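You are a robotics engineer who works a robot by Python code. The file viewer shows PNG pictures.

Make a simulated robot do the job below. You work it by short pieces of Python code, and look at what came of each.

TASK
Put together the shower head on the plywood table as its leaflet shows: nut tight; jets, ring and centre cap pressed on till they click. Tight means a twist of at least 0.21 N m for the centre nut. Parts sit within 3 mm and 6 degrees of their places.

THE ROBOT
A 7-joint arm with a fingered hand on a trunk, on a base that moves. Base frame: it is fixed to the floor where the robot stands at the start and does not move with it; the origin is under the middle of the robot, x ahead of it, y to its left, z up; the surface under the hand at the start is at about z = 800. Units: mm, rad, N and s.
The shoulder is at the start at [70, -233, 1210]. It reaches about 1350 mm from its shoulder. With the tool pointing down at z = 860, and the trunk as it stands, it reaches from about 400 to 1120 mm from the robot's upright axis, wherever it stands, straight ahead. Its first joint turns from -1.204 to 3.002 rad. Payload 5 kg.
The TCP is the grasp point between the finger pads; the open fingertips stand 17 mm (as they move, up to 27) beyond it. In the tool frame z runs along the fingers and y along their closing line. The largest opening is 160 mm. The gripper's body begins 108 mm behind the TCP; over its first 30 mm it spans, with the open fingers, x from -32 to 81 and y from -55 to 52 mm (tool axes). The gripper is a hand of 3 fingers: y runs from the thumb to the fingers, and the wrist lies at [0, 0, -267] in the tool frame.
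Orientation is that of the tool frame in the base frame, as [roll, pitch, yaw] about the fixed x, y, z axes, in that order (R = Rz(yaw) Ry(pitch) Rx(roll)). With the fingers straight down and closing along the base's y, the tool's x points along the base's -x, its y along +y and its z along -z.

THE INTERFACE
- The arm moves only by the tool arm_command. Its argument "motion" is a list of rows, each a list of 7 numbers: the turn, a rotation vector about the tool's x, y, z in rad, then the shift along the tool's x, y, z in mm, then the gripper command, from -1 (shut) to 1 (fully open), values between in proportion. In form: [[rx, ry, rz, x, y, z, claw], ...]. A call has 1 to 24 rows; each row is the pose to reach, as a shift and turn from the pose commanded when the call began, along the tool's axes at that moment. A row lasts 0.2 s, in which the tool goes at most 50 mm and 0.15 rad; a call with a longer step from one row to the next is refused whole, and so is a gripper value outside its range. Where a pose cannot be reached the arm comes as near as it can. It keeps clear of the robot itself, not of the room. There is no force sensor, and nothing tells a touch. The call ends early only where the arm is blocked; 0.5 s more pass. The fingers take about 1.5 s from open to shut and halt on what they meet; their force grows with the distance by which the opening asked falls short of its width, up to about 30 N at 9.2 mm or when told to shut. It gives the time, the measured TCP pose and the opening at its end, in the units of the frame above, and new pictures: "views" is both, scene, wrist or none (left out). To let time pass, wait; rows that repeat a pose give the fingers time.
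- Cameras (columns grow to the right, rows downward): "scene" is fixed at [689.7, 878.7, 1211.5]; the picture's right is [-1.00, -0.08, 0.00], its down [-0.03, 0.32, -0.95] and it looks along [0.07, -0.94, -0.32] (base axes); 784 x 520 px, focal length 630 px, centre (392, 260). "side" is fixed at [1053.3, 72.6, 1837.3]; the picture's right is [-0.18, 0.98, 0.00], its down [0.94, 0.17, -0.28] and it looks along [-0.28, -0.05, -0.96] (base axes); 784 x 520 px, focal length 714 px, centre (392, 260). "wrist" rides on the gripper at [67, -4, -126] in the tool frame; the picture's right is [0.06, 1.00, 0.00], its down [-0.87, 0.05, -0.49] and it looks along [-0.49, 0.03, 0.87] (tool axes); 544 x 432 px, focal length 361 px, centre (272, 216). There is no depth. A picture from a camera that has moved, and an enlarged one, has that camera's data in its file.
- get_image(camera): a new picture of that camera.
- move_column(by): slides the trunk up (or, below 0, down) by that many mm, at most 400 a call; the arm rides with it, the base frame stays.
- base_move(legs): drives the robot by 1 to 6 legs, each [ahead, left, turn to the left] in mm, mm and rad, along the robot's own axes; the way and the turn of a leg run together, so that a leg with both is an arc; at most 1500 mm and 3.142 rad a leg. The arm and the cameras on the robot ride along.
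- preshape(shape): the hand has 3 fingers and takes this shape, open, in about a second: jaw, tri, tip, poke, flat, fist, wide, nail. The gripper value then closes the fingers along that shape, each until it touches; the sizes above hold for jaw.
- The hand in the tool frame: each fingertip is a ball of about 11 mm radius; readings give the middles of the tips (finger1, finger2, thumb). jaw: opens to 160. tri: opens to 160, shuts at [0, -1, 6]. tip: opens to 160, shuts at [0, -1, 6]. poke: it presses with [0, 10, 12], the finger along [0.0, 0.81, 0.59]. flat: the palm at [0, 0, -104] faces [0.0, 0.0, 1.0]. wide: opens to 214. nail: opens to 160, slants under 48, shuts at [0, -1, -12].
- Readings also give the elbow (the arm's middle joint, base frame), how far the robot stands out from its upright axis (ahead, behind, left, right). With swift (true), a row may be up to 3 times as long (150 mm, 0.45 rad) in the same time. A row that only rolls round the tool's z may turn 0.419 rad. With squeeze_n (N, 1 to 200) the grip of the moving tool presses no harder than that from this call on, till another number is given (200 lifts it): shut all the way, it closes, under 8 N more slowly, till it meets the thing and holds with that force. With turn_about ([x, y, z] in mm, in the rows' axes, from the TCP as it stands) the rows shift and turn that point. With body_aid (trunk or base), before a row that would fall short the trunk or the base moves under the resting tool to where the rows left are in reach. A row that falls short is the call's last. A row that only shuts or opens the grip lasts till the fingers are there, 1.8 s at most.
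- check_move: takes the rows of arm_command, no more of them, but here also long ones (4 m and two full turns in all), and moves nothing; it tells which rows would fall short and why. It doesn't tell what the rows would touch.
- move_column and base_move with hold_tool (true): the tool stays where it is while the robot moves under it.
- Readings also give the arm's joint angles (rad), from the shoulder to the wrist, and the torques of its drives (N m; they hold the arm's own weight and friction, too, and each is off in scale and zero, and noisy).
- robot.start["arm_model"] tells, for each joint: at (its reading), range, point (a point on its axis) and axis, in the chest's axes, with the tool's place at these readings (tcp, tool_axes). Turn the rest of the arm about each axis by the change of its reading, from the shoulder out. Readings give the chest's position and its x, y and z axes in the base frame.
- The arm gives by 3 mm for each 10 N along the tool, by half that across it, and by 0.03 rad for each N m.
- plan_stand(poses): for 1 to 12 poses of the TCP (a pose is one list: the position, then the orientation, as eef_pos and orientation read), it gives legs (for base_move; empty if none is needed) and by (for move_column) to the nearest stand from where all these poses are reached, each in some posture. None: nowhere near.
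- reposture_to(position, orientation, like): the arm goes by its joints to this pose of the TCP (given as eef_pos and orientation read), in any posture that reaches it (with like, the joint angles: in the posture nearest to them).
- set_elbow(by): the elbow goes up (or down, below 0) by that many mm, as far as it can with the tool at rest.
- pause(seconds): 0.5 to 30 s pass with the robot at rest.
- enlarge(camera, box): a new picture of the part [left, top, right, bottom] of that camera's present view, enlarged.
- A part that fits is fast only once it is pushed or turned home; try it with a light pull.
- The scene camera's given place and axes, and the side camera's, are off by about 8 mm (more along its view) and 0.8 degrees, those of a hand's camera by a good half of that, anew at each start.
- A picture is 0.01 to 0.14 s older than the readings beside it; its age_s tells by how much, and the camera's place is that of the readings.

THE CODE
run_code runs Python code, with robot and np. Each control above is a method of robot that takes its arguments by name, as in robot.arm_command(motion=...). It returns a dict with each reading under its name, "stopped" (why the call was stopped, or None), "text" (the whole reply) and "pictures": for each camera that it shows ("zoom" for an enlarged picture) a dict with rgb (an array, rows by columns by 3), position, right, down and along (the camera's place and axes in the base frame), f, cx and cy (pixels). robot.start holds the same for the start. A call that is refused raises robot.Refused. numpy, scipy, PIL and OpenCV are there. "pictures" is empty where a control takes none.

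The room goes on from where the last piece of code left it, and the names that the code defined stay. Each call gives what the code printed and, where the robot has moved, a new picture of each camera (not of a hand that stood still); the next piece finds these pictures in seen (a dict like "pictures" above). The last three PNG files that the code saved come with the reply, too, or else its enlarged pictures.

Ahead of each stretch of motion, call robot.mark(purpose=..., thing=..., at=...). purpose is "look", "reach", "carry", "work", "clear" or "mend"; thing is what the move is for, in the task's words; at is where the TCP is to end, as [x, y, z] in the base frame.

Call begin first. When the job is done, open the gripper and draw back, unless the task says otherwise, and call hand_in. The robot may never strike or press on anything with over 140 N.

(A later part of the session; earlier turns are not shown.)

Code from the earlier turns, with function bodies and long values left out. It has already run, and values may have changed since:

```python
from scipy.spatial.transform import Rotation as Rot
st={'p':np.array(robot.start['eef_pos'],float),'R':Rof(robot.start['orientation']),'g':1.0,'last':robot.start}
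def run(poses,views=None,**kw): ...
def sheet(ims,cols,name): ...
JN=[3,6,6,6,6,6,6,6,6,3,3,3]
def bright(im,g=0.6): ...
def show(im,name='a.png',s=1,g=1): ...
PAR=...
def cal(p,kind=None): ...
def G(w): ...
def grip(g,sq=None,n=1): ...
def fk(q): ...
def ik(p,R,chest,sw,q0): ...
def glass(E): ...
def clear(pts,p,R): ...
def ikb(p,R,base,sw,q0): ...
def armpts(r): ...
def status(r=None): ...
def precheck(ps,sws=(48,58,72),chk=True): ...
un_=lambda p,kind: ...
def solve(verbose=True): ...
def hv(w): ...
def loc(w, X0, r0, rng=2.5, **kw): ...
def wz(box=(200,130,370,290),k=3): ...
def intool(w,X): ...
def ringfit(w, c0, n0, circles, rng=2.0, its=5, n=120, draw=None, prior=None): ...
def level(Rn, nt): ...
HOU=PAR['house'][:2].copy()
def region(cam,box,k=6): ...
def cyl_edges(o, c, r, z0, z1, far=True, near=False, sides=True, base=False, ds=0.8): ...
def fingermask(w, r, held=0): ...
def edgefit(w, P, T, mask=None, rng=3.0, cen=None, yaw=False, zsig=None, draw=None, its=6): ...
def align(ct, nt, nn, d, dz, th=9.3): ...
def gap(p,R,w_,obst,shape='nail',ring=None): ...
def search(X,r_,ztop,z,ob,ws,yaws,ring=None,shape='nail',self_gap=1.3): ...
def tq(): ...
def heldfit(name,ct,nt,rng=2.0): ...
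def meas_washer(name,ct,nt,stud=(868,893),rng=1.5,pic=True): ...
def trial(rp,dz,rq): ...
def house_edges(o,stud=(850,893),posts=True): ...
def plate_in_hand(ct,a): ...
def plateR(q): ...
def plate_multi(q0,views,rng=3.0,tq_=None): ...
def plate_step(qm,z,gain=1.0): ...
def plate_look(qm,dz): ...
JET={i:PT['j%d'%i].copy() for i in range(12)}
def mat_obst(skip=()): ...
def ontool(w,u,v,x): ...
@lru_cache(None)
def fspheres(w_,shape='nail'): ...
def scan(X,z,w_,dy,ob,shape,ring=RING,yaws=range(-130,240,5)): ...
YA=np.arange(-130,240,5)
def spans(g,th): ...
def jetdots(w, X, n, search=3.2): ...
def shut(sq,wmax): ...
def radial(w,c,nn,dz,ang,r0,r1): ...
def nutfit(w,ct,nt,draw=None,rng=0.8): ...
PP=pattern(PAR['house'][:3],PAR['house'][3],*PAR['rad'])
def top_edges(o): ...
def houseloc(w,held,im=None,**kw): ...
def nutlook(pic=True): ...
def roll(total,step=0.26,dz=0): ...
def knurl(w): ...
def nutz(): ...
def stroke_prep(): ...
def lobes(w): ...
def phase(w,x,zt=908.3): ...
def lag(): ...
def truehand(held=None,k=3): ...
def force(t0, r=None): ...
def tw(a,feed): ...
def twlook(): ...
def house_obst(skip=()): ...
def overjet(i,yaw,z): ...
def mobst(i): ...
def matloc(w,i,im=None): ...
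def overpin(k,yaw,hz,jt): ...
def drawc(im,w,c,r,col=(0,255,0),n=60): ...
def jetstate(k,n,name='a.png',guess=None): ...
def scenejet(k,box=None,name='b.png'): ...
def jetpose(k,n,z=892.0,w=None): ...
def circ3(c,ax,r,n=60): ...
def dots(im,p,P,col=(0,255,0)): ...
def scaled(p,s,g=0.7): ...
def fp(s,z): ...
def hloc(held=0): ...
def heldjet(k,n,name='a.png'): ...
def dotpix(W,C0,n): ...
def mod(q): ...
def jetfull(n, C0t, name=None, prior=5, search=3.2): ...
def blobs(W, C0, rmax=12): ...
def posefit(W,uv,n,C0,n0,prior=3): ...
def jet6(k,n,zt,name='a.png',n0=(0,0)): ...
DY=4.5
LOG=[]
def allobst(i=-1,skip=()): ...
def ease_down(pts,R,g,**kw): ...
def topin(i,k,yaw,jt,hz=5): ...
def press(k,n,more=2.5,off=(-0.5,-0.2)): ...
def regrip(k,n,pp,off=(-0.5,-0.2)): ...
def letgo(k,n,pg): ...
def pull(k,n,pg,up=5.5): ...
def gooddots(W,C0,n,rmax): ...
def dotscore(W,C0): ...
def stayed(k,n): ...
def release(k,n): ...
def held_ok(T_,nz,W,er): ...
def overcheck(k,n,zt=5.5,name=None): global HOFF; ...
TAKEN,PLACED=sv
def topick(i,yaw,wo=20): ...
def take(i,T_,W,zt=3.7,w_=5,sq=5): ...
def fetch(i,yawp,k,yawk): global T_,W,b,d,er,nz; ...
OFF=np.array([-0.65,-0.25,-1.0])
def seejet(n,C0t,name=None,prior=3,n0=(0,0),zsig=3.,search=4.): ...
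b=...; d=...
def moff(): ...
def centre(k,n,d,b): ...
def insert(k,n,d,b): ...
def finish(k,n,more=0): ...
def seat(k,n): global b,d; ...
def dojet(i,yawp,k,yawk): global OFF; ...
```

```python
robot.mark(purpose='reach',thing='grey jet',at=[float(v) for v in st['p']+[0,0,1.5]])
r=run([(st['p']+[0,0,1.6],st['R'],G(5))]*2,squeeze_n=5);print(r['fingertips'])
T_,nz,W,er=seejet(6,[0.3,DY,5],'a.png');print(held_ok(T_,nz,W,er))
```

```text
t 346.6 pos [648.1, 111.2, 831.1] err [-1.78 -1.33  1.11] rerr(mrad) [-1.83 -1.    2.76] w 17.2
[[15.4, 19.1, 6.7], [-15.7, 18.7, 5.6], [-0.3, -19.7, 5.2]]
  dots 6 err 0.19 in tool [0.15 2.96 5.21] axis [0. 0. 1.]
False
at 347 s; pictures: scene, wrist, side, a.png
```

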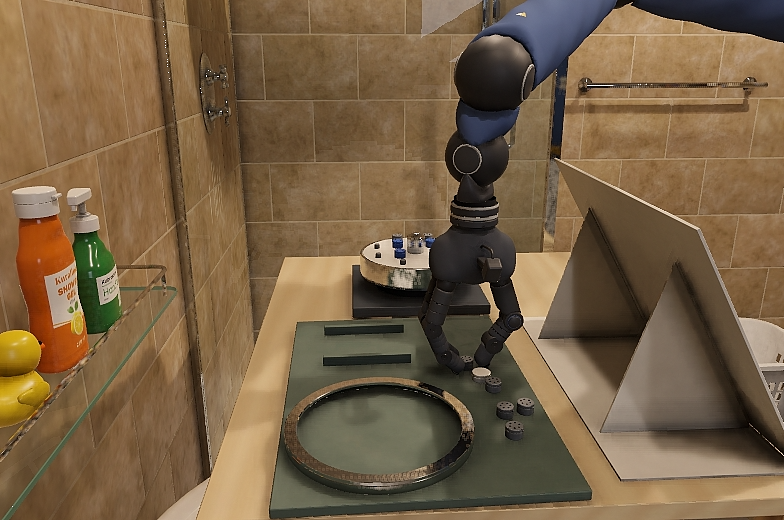

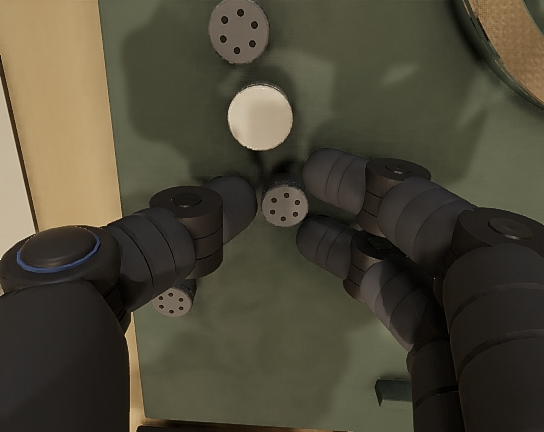

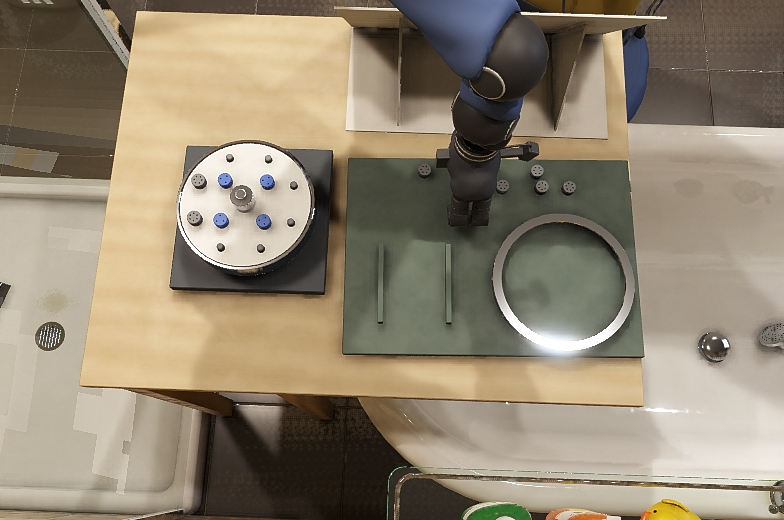

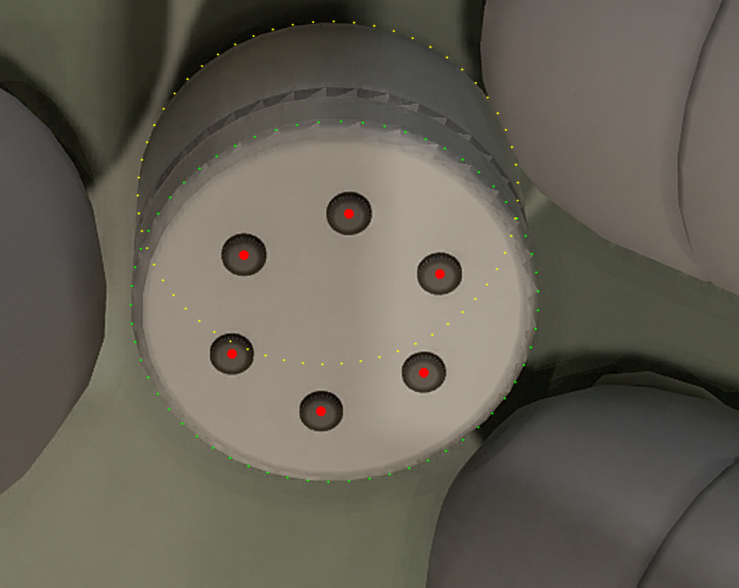

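```python
S=scaled(cal(region('scene',(425,335,510,390),6)),2,0.55);show(S,'a.png');print(st['last']['text'])
```

```text
clock: 346.6
eef_pos: [648.1, 111.2, 831.1]
orientation: [3.141, 0.002, 1.783]
grip_width: 17.2
shape: tri
fingertips: [[15.4, 19.1, 6.7], [-15.7, 18.7, 5.6], [-0.3, -19.7, 5.2]]
joint angles: [1.857, 0.332, -2.016, 1.801, -1.173, 0.178, 2.559]
joint torques: [41.75, -2.69, 20.75, -3.38, 0.09, 0.5, 0.53]
elbow: [424.9, -218.6, 1354.3]
joints allow a turn about the tool's z of: [0.524, -5.76]
trunk travel left (down, up): [-601.0, 339.0]
robot x, y, heading: [-61.6, 297.4, -0.246]
stands out: [808.0, 280.0, 280.0, 474.0]
chest position: [-54.4, 293.4, 1212.0]
chest axes: [[0.9703, -0.2417, -0.005], [0.2417, 0.9703, 0.0025], [0.0043, -0.0036, 1.0]]
at 349 s; pictures: a.png
```

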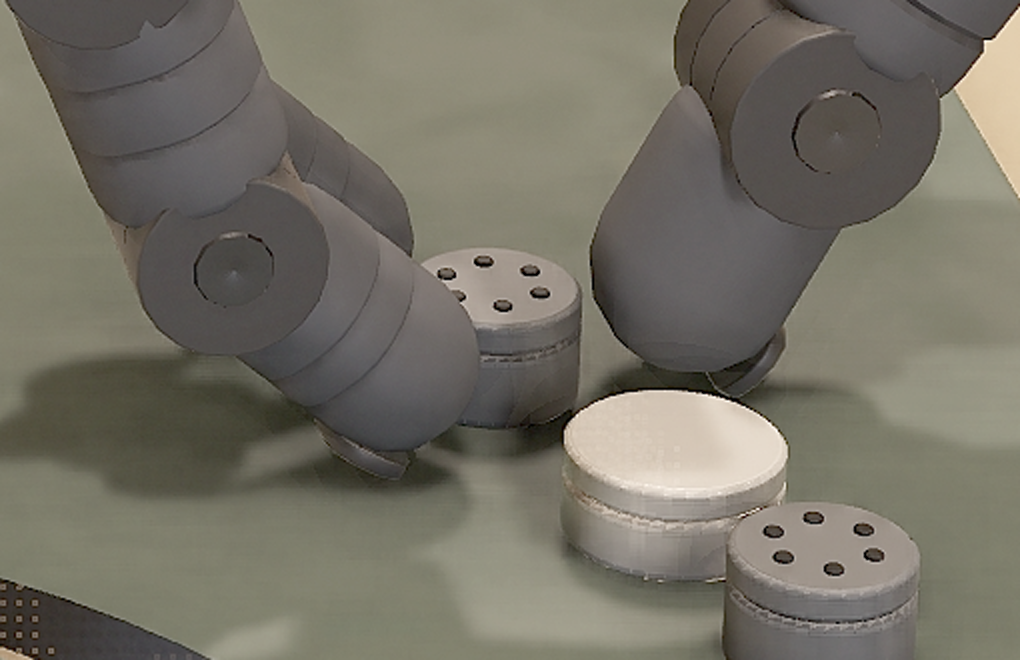

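```python
r=run([(st['p']+[0,0,1.7],st['R'],G(4.5))]*2,squeeze_n=6);print(r['fingertips'])
T_,nz,W,er=seejet(6,[0.3,DY,5.5],'a.png');print(held_ok(T_,nz,W,er))
```

```text
t 351.1 pos [649.8, 111.8, 832.0] err [-0.08 -0.73  0.31] rerr(mrad) [-1.83 -1.    2.76] w 16.2
[[15.4, 19.1, 6.7], [-15.7, 18.7, 5.6], [-0.3, -19.7, 5.2]]
  dots 6 err 0.13 in tool [-0.66  2.12  5.92] axis [-0.  0.  1.]
False
at 351 s; pictures: scene, wrist, side, a.png
```

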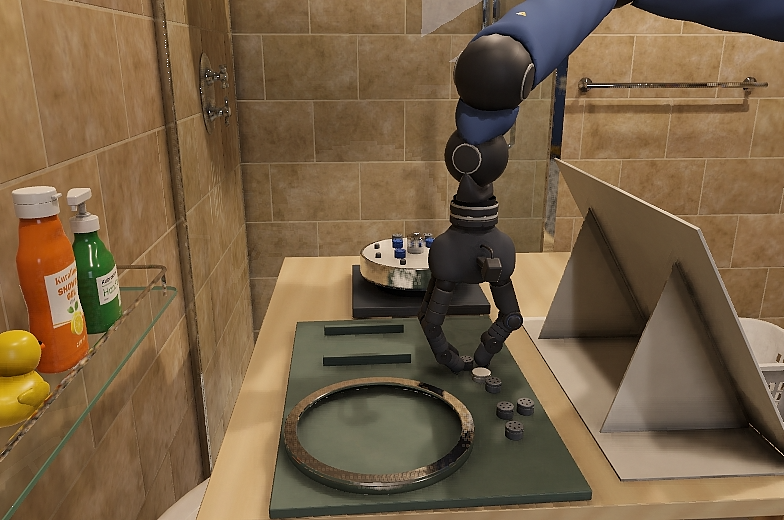

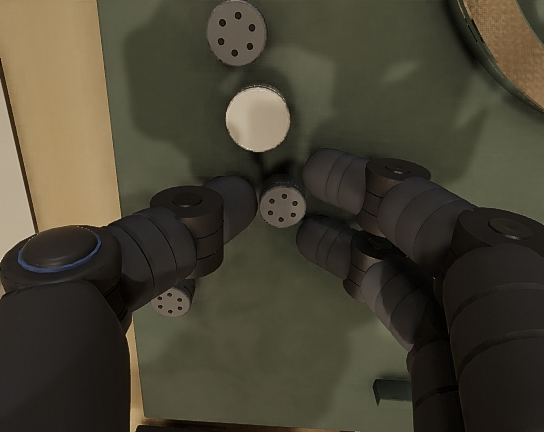

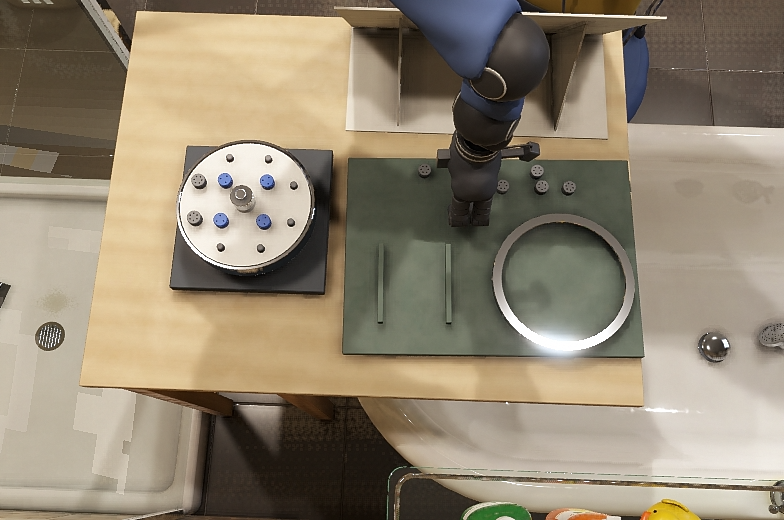

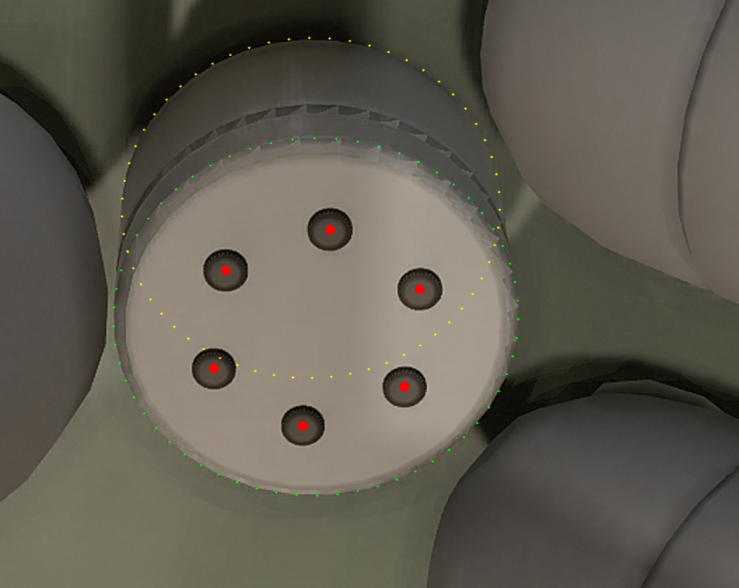

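```python
robot.mark(purpose='mend',thing='grey jet',at=[float(v) for v in st['p']])
p2=st['p']+st['R']@(intool(W,T_)-[0,3.6,5.0])
r=run([(p2,st['R'],G(21))]*2,squeeze_n=5);print(r['fingertips'])
r=run([(p2,st['R'],G(16.5)),(p2,st['R'],G(5))]);print(r['fingertips'])
T_,nz,W,er=seejet(6,[0.3,DY,5.5],'a.png');print(held_ok(T_,nz,W,er))
```

```text
t 351.8 pos [647.9, 110.2, 829.9] err [-0.67 -1.37 -0.87] rerr(mrad) [-1.41 -2.96  4.77] w 19.9
[[14.7, 21.6, 5.7], [-15.2, 21.4, 6.1], [0.4, -21.3, 5.1]]
t 352.9 pos [648.1, 110.2, 830.1] err [-0.47 -1.37 -0.67] rerr(mrad) [-1.41 -2.95  2.77] w 12.7
[[15.0, 15.8, 6.1], [-15.0, 15.9, 5.9], [0.4, -17.1, 2.9]]
  dots 6 err 0.15 in tool [0.31 3.83 5.54] axis [-0.02  0.    1.  ]
True
at 353 s; pictures: scene, wrist, side, a.png
```

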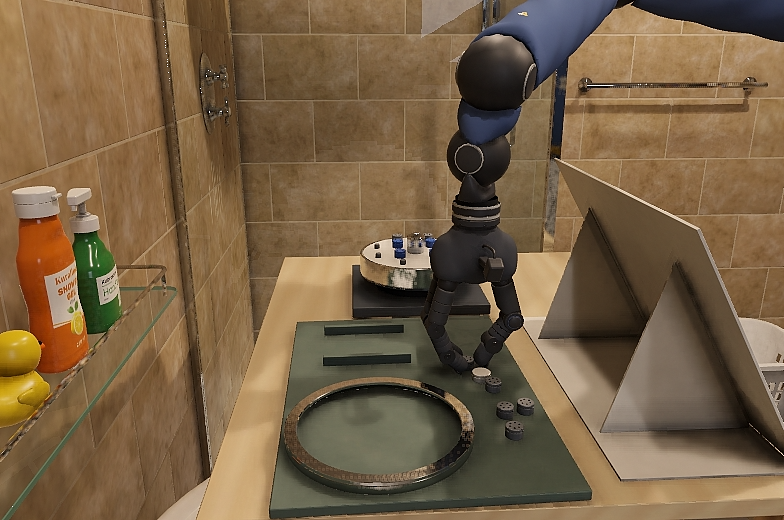

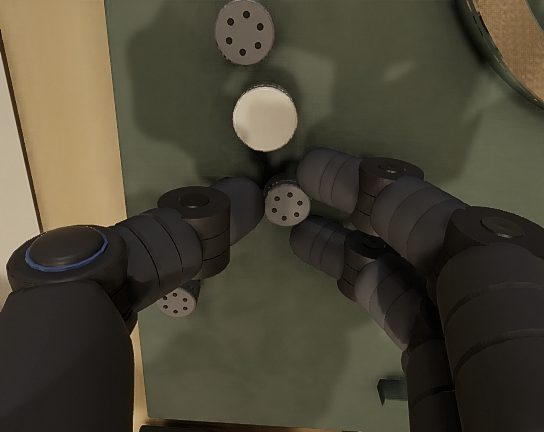

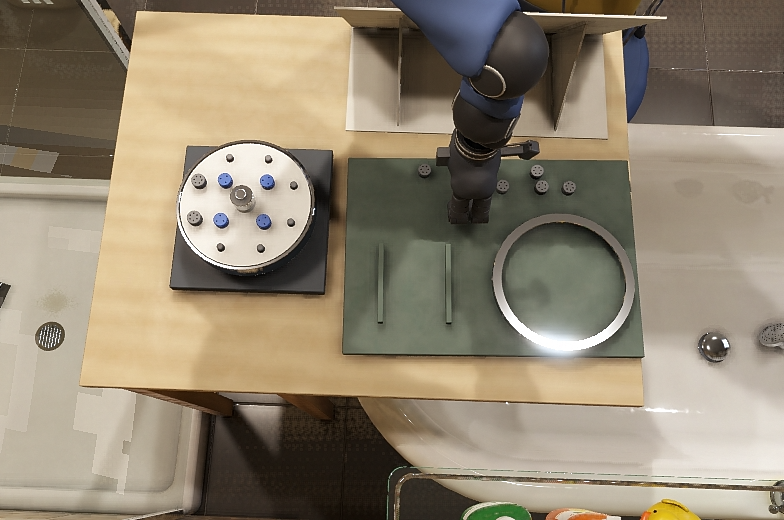

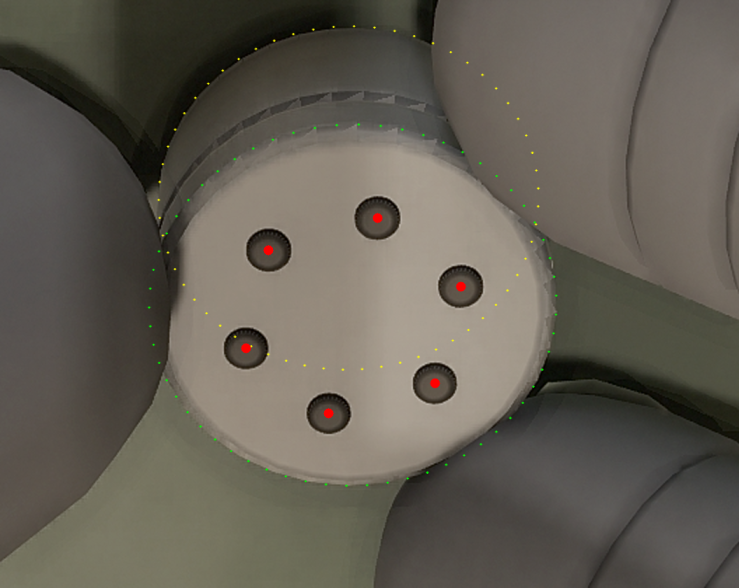

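```python
robot.mark(purpose='carry',thing='grey jet',at=[float(v) for v in PP[2]+[0,0,15]])
r=run([(st['p']+[0,0,3],st['R'],st['g']),(st['p']+[0,0,9],st['R'],st['g'])]);print(r['fingertips'])
T_,nz,W,er=seejet(6,[0.3,DY,5.5]);n0=len(LOG)-1
if held_ok(T_,nz,W,er) and topin(4,2,-65,intool(W,T_)):
    d,b=overcheck(2,6)
    if d is not None: ok=seat(2,6)
sheet(LOG[n0:],3,'a.png')
```

```text
t 353.7 pos [647.8, 110.7, 840.0] err [-0.77 -0.87  0.23] rerr(mrad) [-1.41 -2.95  2.77] w 12.2
[[15.0, 15.8, 6.1], [-15.0, 15.9, 5.9], [-0.9, -15.3, 4.1]]
  dots 6 err 0.15 in tool [0.4  4.03 5.39] axis [-0.04 -0.03  1.  ]
gaps [16, 36, 71, 99, 99, 99, 66, 47, 35, 22, 13, 8, 6] | at the pin 14.9
13 rows; min clear glass/board [[168.0, 94.0], [142.0, 94.0], [116.0, 94.0]] every row is in reach
t 357.4 pos [693.9, -136.0, 912.3] err [-0.69 -0.45  1.13] rerr(mrad) [-3.86 -3.55 -2.12] w 9.9
[[14.9, 15.5, 6.2], [-15.0, 15.9, 5.9], [-0.2, -16.5, 5.2]]
  dots 6 err 0.14 in tool [0.41 3.99 6.01] axis [-0.06 -0.06  1.  ]
  fit 0.015 75 top-pin [-0.27  0.25 18.02] foot-pin [0.52 1.06 4.57] hand-cmd [-1.15 -1.42 -0.87]
t 358.5 pos [692.7, -135.5, 902.8] err [-1.44  0.77  2.47] rerr(mrad) [-3.44 -4.46 -2.12] w 10.1
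[[14.9, 15.5, 6.2], [-15.3, 15.9, 6.4], [-0.5, -14.7, 3.9]]
  dots 6 err 0.13 in tool [0.47 4.15 4.63] axis [-0.05  0.04  1.  ]
  fit 0.035 81 top-pin [-0.5   0.31 10.64] foot-pin [ 0.17 -0.18 -2.84] hand-cmd [-1.05 -0.76  1.21]
t 359.8 pos [693.6, -136.1, 901.0] err [-0.54  0.17  0.67] rerr(mrad) [-3.44 -4.46 -2.12] w 16.7
t 361.3 pos [703.2, -132.7, 917.7] err [-0.28 -1.17  2.1 ] rerr(mrad) [-3.86 -3.55 -2.12] w 0.3
t 362.5 pos [703.4, -131.6, 908.0] err [-0.08 -0.07  8.4 ] rerr(mrad) [-2.05 -2.71 -2.13] w 0.3
Traceback (most recent call last):
  File "code138", line 10, in press
    w,x,un,e=hloc((np.array([0,-6,20.]),15));h=un(hv(w)[0]);print('  pressed: hand',h.round(2),'-cmd',(h-st['p']).round(2),'F',force(t0).round(1),r['fingertips'])
             ~~~~^^^^^^^^^^^^^^^^^^^^^^^^^^^
  File "code121", line 7, in hloc
    x,e,n_=edgefit(w,*top_edges(w['position']),mask=mk,cen=PAR['house'][:3],yaw=True)
           ~~~~~~~^^^^^^^^^^^^^^^^^^^^^^^^^^^^^^^^^^^^^^^^^^^^^^^^^^^^^^^^^^^^^^^^^^^
  File "code36", line 76, in edgefit
    ok,uv,n,s,g=prof(x,rg);j=g.argmax(1);m=g.max(1);E=uv+n*s[j][:,None];wt=np.clip(m/np.median(m),0,1.3)*((j>1)&(j<len(s)-2))
                ~~~~^^^^^^
  File "code36", line 67, in prof
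    I=cv2.remap(Lg,Gp[...,0].astype('f4'),Gp[...,1].astype('f4'),cv2.INTER_LINEAR,borderMode=cv2.BORDER_REPLICATE)
cv2.error: OpenCV(4.12.0) /io/opencv/modules/imgproc/src/imgwarp.cpp:1703: error: (-215:Assertion failed) !_map1.empty() in function 'remap'
at 363 s; pictures: scene, wrist, side, 2469_zoom.png, 2470_zoom.png, 2471_zoom.png
```

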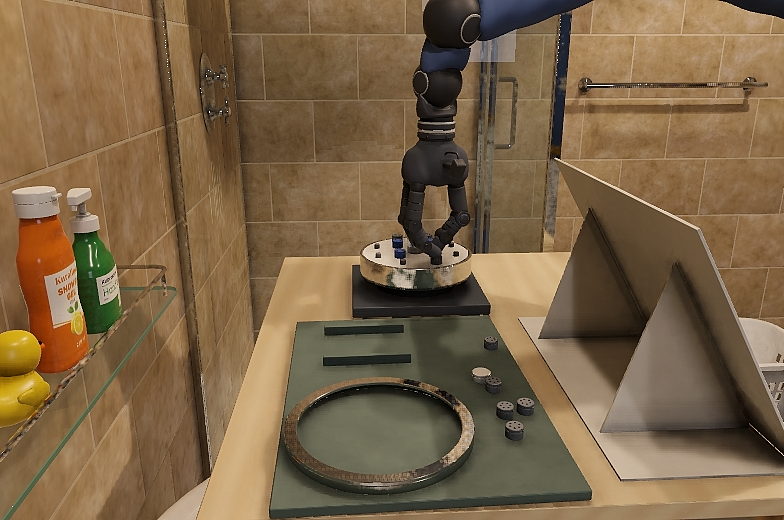

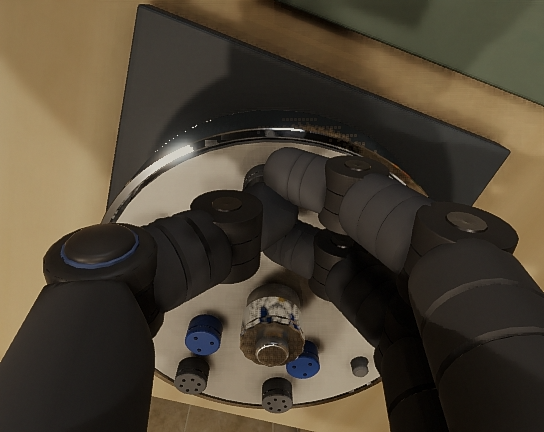

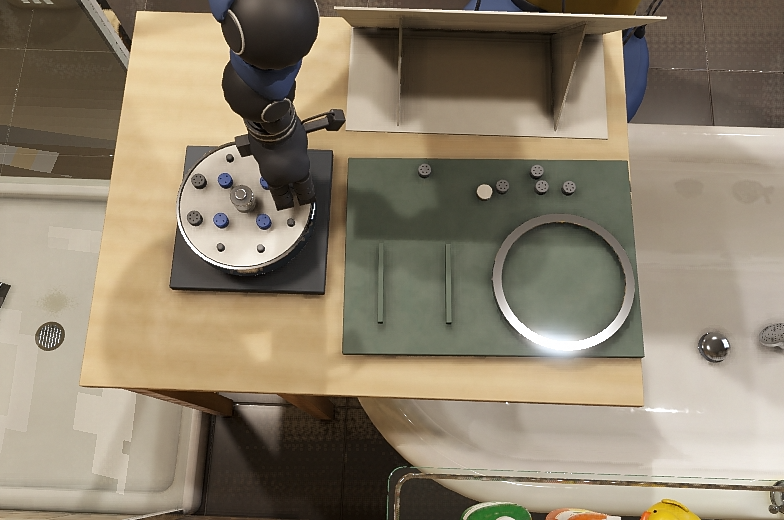

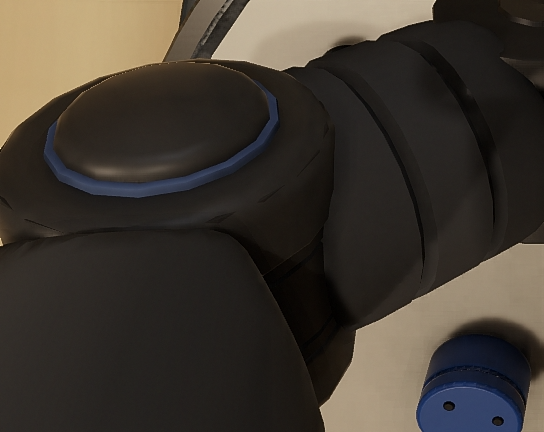

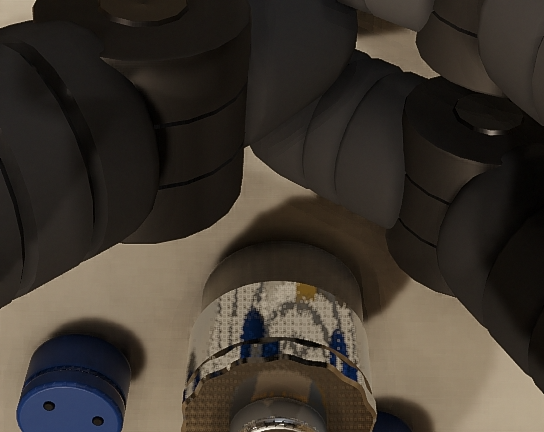

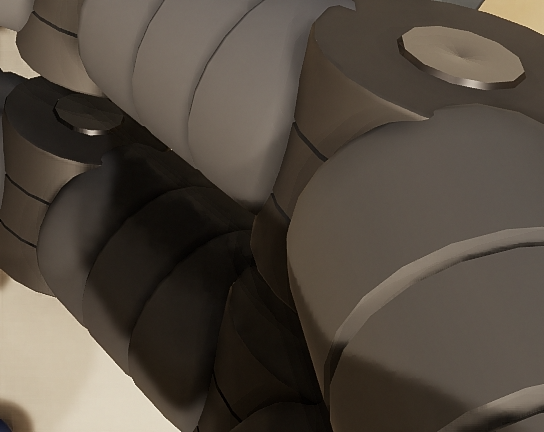

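```python
def hloc(held=0,im=False):
    w=cal(region('wrist',(70,0,470,432),3));mk=fingermask(w,st['last'],held)
    dr=bright(w['rgb'],0.8).copy() if im else None
    x,e,n_=edgefit(w,*top_edges(w['position']),mask=mk,cen=PAR['house'][:3],yaw=True,draw=dr)
    if im: show(dr,'b.png',0.7)
    un=lambda X:np.r_[HOU,0]+Rot.from_rotvec([0,0,-x[3]/100]).apply(X-x[:3]-np.r_[HOU,0])
    return w,x,un,(e,n_)
w,x,un,e=hloc((np.array([0,-6,20.]),15),True);print(x,e,un(hv(w)[0]),un(hv(w)[0])-st['p'])
pp=st['p']+[0,0,7];o=0.5*(moff()+HOFF[:2]);n0=len(LOG)
robot.mark(purpose='work',thing='grey jet',at=[float(v) for v in PP[2]+[0,0,14]])
pg,d=regrip(2,6,pp,off=o+[0.6,-0.4])
if d is not None and abs(d[2]-5.1)<0.8:
    z=pull(2,6,pg-[0,0,0.3])
    if z<1: PLACED[2]=np.r_[PP[2][:2],891.4];print('DONE')
sheet(LOG[n0:],3,'a.png')
```

```text
[ 1.1   1.43  2.18 -0.15] (0.04649215247531235, 205) [ 702.15 -132.81  906.08] [-1.33 -1.28  6.48]
t 364.3 pos [693.8, -134.3, 897.3] err [-0.02  1.05  1.9 ] rerr(mrad) [-4.78 -1.57 -2.13] w 17.6
  dots 6 err 0.19 in tool [-0.5   4.16  4.85] axis [ 0. -0.  1.]
  fit 0.054 278 top-pin [ 0.08 -0.07  5.09] foot-pin [ 0.07 -0.06 -8.41] hand-cmd [-0.55 -1.17  0.83]
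t 365.0 pos [694.3, -134.5, 896.8] err [0.48 0.85 1.4 ] rerr(mrad) [-3.86 -3.55 -2.12] w 10.1
[[14.9, 14.1, 6.0], [-14.5, 14.0, 6.1], [-0.7, -14.7, 3.8]]
t 365.7 pos [694.4, -135.1, 902.3] err [0.58 0.25 1.7 ] rerr(mrad) [-3.44 -4.46 -2.12] w 5.7
[[14.5, 12.0, 5.5], [-15.5, 13.3, 5.7], [0.1, -13.6, 3.7]] F [ 1.1  0.4 -3.7]
  under pull: jet up by -0.2 [0.64 0.64 0.48 0.63 0.73 0.23] hand z 900.3, -cmd -0.3
DONE
at 368 s; pictures: scene, wrist, side, b.png, a.png
```

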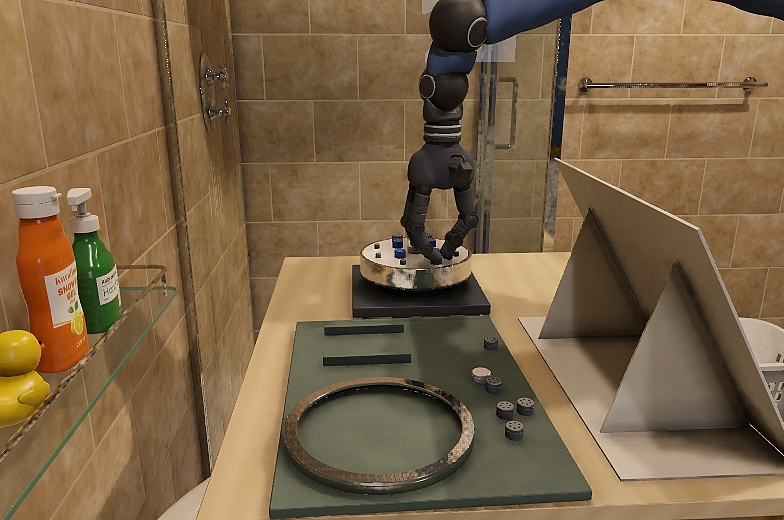

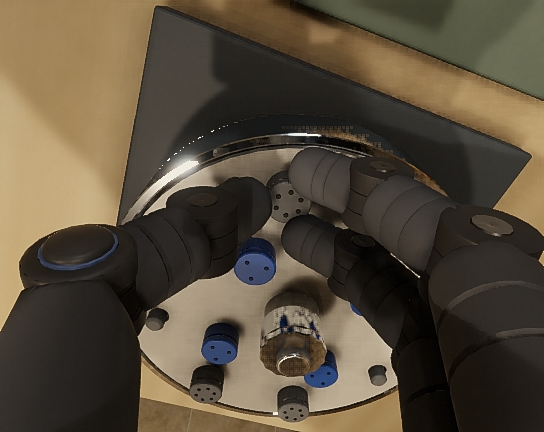

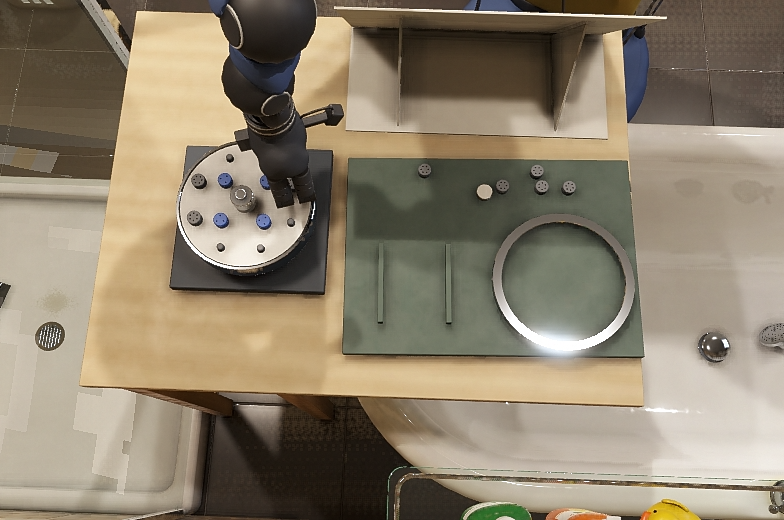

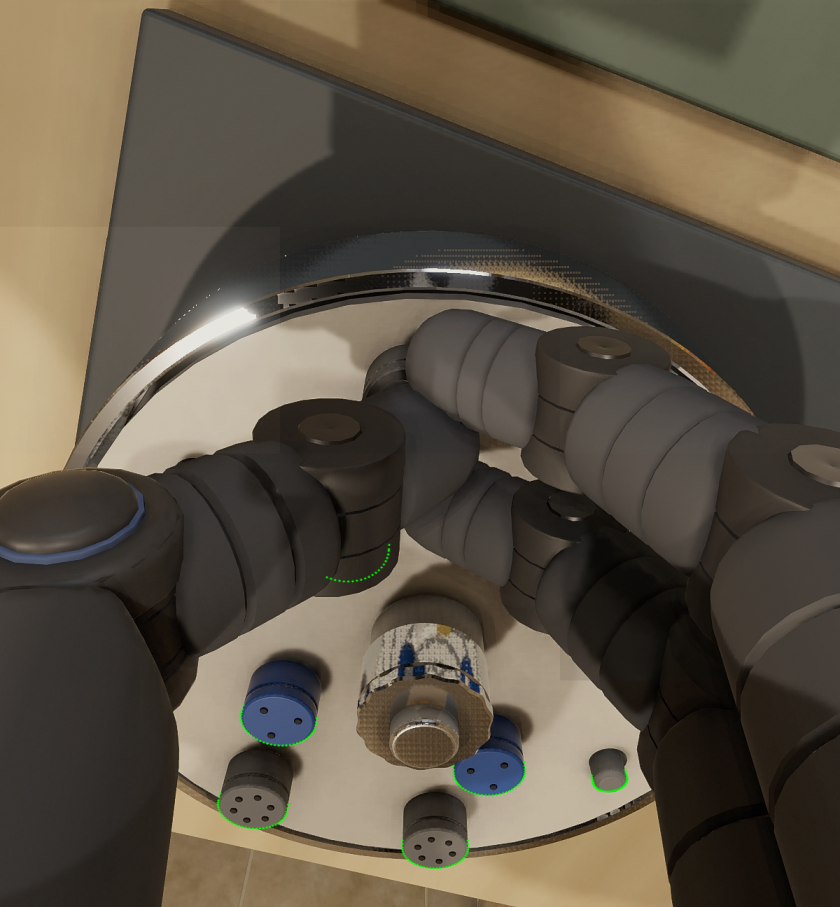

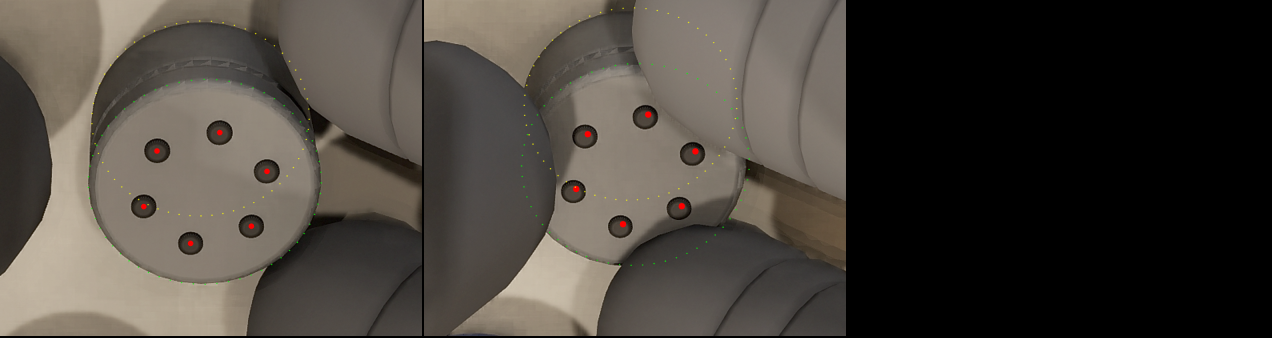

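```python
take.__defaults__=(4.3,5,5)
ok=dojet(2,-60,3,-55)
for i in (5,6,7,8): print('grey',i,' '.join('%d:%.0f'%(a,b) for a,b in zip(YA,scan(JET[i],829.5,18,DY,mobst(i),'tri')) if b>4.5 and a<130))
```

```text
gaps [9, 28, 42, 64, 97, 95, 64, 34, 17, 13] | at the jet 42.2
10 rows; min clear glass/board [[169.0, 23.0], [142.0, 23.0], [116.0, 23.0]] every row is in reach
t 373.9 pos [609.9, 41.8, 853.9] err [-0.38 -1.64  3.4 ] rerr(mrad) [ 4.26  0.61 -4.4 ] w 19.6
  dots 6 err 0.16 in tool [ 1.27  5.71 27.85] axis [0. 0. 1.]
t 375.0 pos [608.6, 44.9, 830.0] err [-2.46 -0.22  3.05] rerr(mrad) [ 2.8   1.14 -4.4 ] w 18.2
t 375.3 pos [608.7, 45.0, 830.0] err [-2.36 -0.12  3.05] rerr(mrad) [ 3.67  1.64 -4.4 ] w 17.4
[[14.7, 17.8, 6.1], [-15.2, 17.2, 5.0], [-0.4, -21.4, 4.6]]
  dots 6 err 0.21 in tool [0.46 2.98 4.25] axis [-0.    0.01  1.  ]
GRIP?
grey 5 -45:5 -40:6 -35:6 90:5 95:7 100:5
grey 6 45:6 50:6
grey 7 -130:6
grey 8 -95:6 -90:7 -85:7 -80:7 -75:6 -70:6 -65:5 -60:5 -55:5 -50:5 -45:6 -40:6 -35:7 -30:6 45:5 50:7 55:9 60:11 65:10 70:9 75:8 80:7 85:7 90:6 95:6 100:6 105:7 110:7 115:5
at 375 s; pictures: scene, wrist, side, a.png
```

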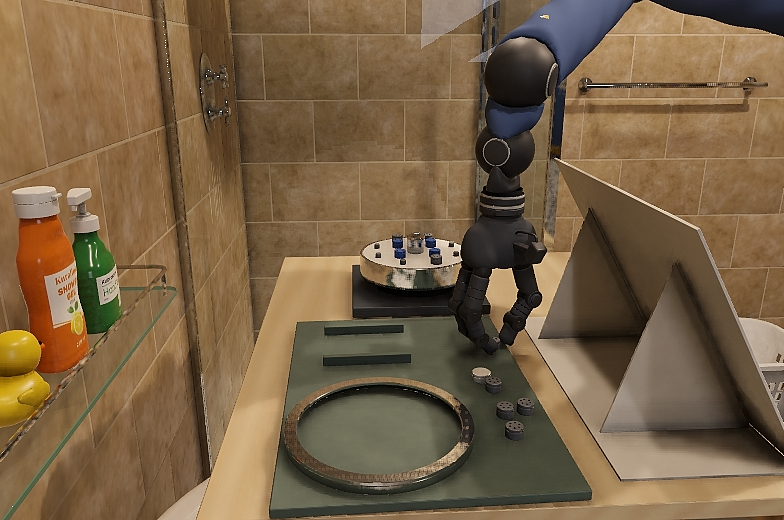

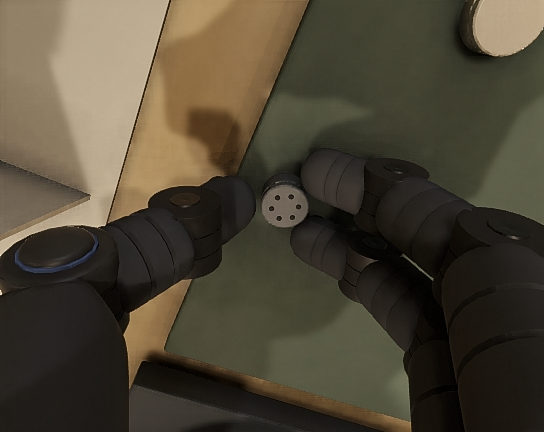

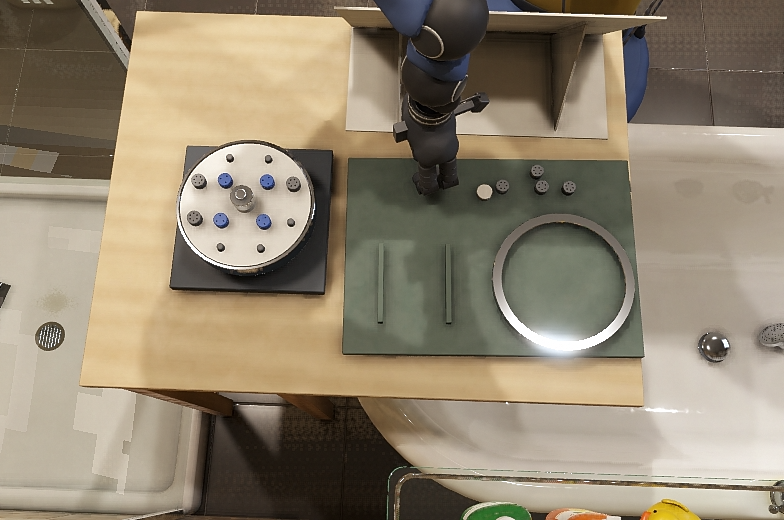

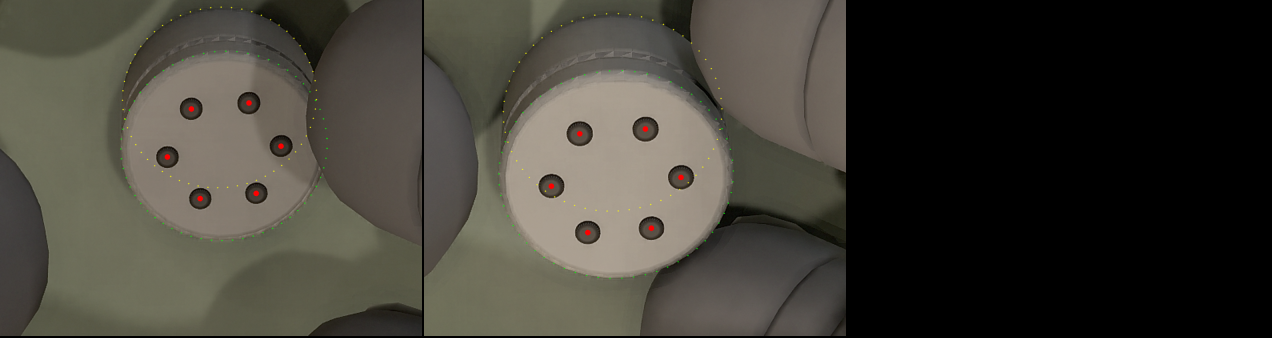

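```python
robot.mark(purpose='mend',thing='grey jet',at=[float(v) for v in st['p']+[0,0,3]])
jt=intool(W,T_);p2=st['p']+st['R']@np.r_[jt[:2]-[0.2,3.6],0]+[0,0,3.2]
r=run([(p2,st['R'],G(21))]*2,squeeze_n=5);print(r['fingertips'])
r=run([(p2,st['R'],G(16.5)),(p2,st['R'],G(5))]);print(r['fingertips'])
T_,nz,W,er=seejet(6,[0.3,DY,5.5],'a.png');print(held_ok(T_,nz,W,er))
def take(i,T_,W,w_=5,sq=5):
    jt=intool(W,T_);R1=st['R'];hz=824.85+jt[2]-st['p'][2];zt=5.7-np.clip(1.0-0.35*(hz+1.5),0,1.3)
    p2=st['p']+R1@(jt-[0.2,DY-0.3,zt])
    robot.mark(purpose='reach',thing=('blue' if JN[i]==3 else 'grey')+' jet',at=[float(v) for v in p2])
    run([(p2+[0,0,9],R1,st['g']),(p2+[0,0,2.5],R1,st['g']),(p2,R1,G(16.5))])
    r=grip(G(w_),sq);print(r['fingertips'])
    return seejet(JN[i],[0.3,DY,5.5],None)
```

```text
t 376.2 pos [609.5, 44.8, 830.9] err [-0.89 -0.23  0.75] rerr(mrad) [ 4.26  0.61 -4.4 ] w 21.5
[[15.3, 21.6, 6.0], [-14.9, 20.5, 6.4], [0.6, -23.3, 5.3]]
t 377.7 pos [609.4, 44.6, 830.9] err [-0.99 -0.43  0.75] rerr(mrad) [ 4.26  0.61 -4.4 ] w 11.4
[[15.4, 14.9, 6.6], [-15.4, 14.6, 6.2], [0.2, -16.4, 3.6]]
  dots 6 err 0.13 in tool [1.02 3.66 5.57] axis [-0.   -0.01  1.  ]
True
at 378 s; pictures: scene, wrist, side, a.png
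```

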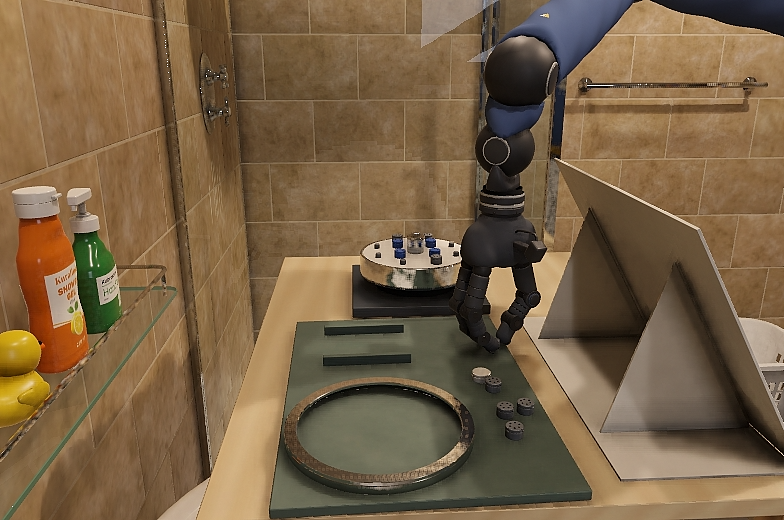

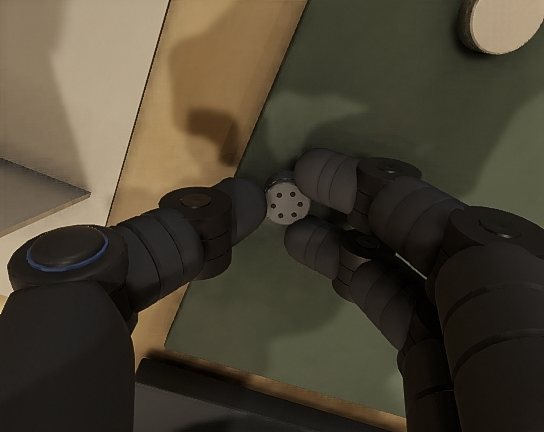

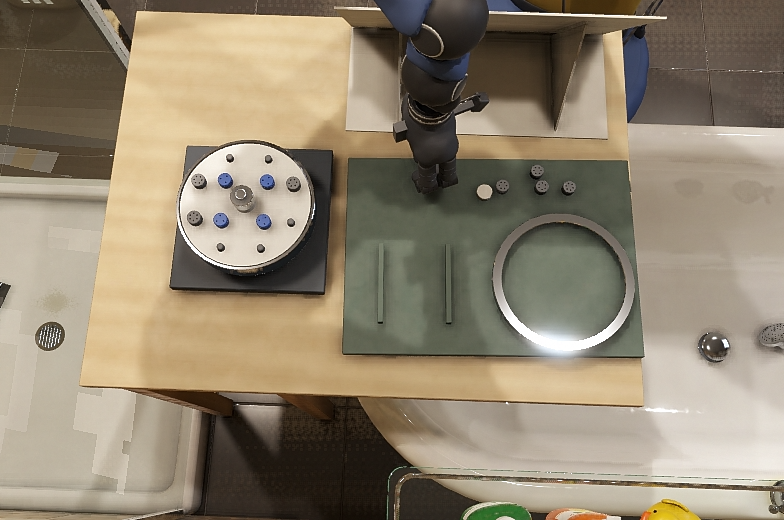

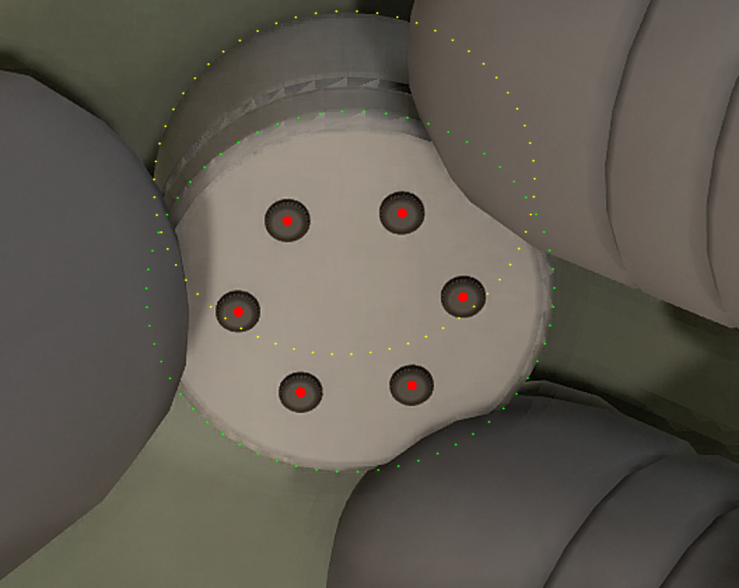

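```python
n0=len(LOG)
if topin(2,3,-55,intool(W,T_)):
    d,b=overcheck(3,6)
    if d is not None: ok=seat(3,6)
sheet(LOG[n0:],3,'a.png')
```

```text
gaps [48, 63, 85, 99, 99, 82, 57, 42, 35, 22, 13, 9, 6] | at the pin 14.1
13 rows; min clear glass/board [[181.0, 21.0], [155.0, 21.0], [130.0, 21.0]] every row is in reach
t 380.7 pos [751.5, -129.0, 913.8] err [-0.24 -0.79  2.45] rerr(mrad) [-2.04 -5.81 -1.65] w 10.4
[[15.4, 14.9, 6.6], [-15.4, 14.6, 6.2], [0.2, -16.4, 3.6]]
  dots 6 err 0.09 in tool [0.94 3.78 6.03] axis [ 0.04 -0.02  1.  ]
  fit 0.044 217 top-pin [ 1.15 -0.73 19.54] foot-pin [ 0.67 -0.51  6.05] hand-cmd [ 0.1  -2.26  0.5 ]
t 381.6 pos [750.7, -129.3, 904.3] err [-0.62 -1.18  3.9 ] rerr(mrad) [-0.4  -4.66 -2.66] w 10.5
[[15.4, 14.9, 6.6], [-15.4, 14.6, 6.2], [0.2, -16.4, 3.6]]
  dots 6 err 0.13 in tool [0.86 3.82 4.9 ] axis [0.02 0.03 1.  ]
  fit 0.064 231 top-pin [ 0.26  0.23 10.85] foot-pin [ 0.05 -0.16 -2.64] hand-cmd [-0.46 -1.34  1.62]
t 382.9 pos [750.6, -128.2, 899.8] err [-0.72 -0.08  0.9 ] rerr(mrad) [-2.36 -3.6   1.34] w 15.0
t 384.5 pos [758.5, -121.3, 915.4] err [-0.25  0.74 -0.2 ] rerr(mrad) [-2.36 -3.6   1.34] w 0.0
t 385.7 pos [759.8, -118.8, 908.8] err [1.05 3.24 9.2 ] rerr(mrad) [-1.15 -8.84 -3.64] w 0.0
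  pressed: hand [ 759.92 -120.52  907.47] -cmd [1.16 1.52 7.87] F [-0.3  3.  17.1] [[14.6, 4.0, 3.7], [-15.1, 3.3, 5.3], [0.0, -3.1, 0.9]]
t 387.2 pos [750.1, -127.0, 897.3] err [0.14 0.38 1.9 ] rerr(mrad) [-0.4  -4.66 -2.66] w 18.8
  dots 6 err 0.17 in tool [-1.04  3.8   2.91] axis [-0.04 -0.02  1.  ]
  fit 0.063 225 top-pin [-0.35 -0.39  6.77] foot-pin [ 0.13 -0.08 -6.72] hand-cmd [-0.77 -1.15  0.55]
NOT SEATED?
at 387 s; pictures: scene, wrist, side, a.png
```

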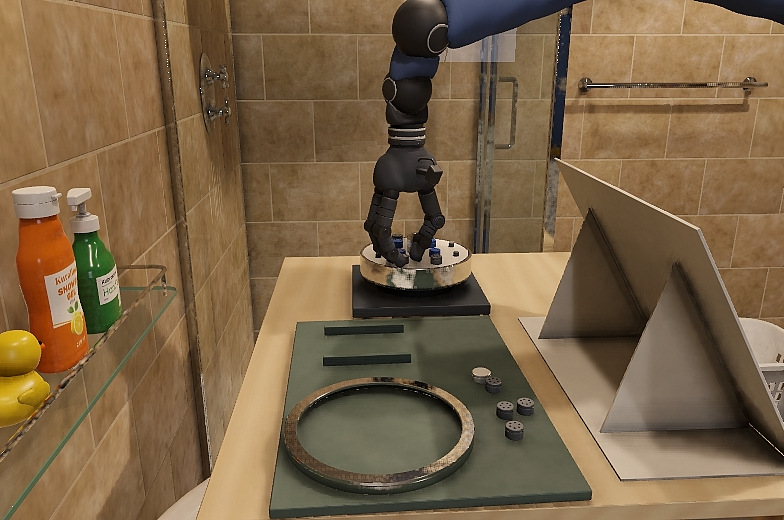

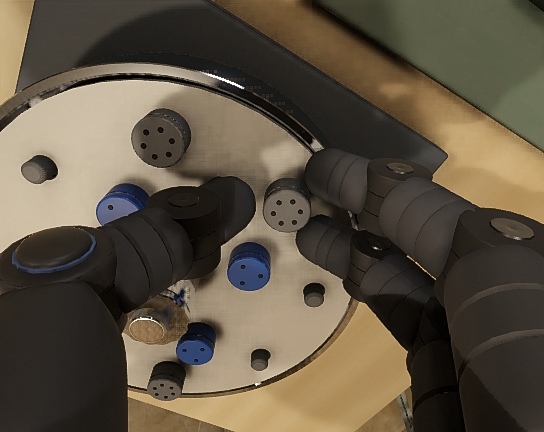

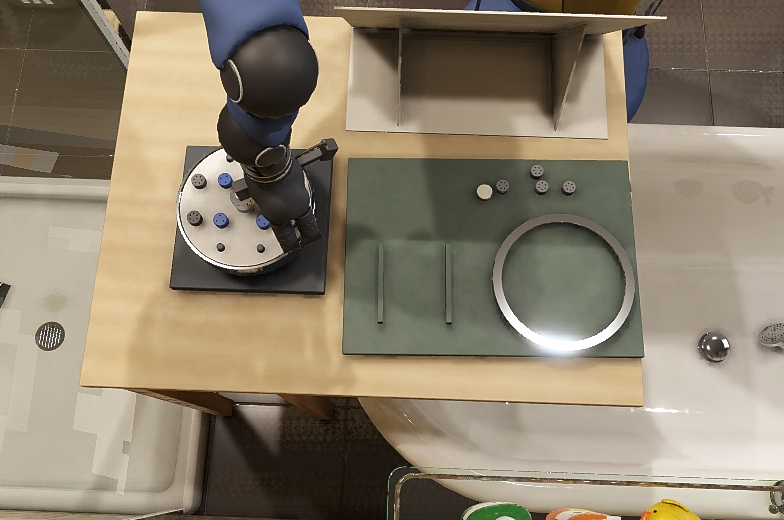

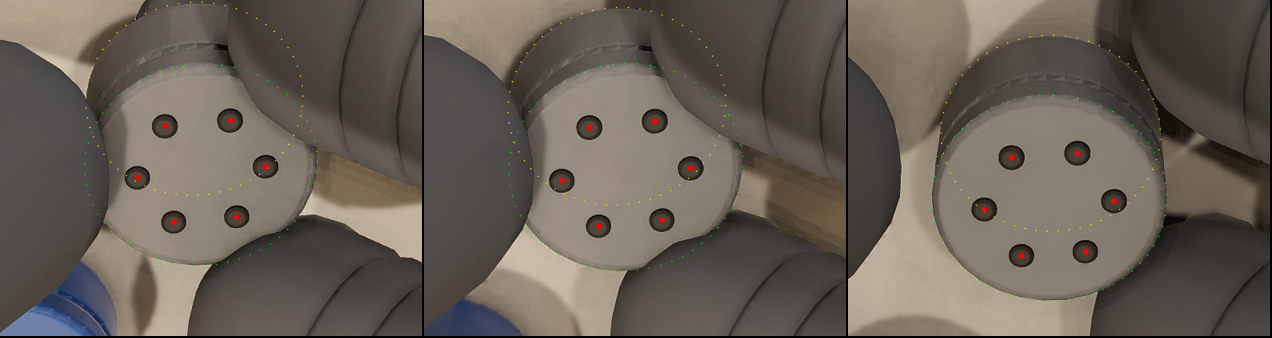

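```python
scenejet(3);W=scaled(cal(region('wrist',(244,158,334,240),6)),2,0.6);show(W,'a.png',0.8)
S=scaled(cal(region('scene',(355,225,480,285),6)),1.6,0.7);show(S,'c.png')
```

```text
at 387 s; pictures: b.png, a.png, c.png
```

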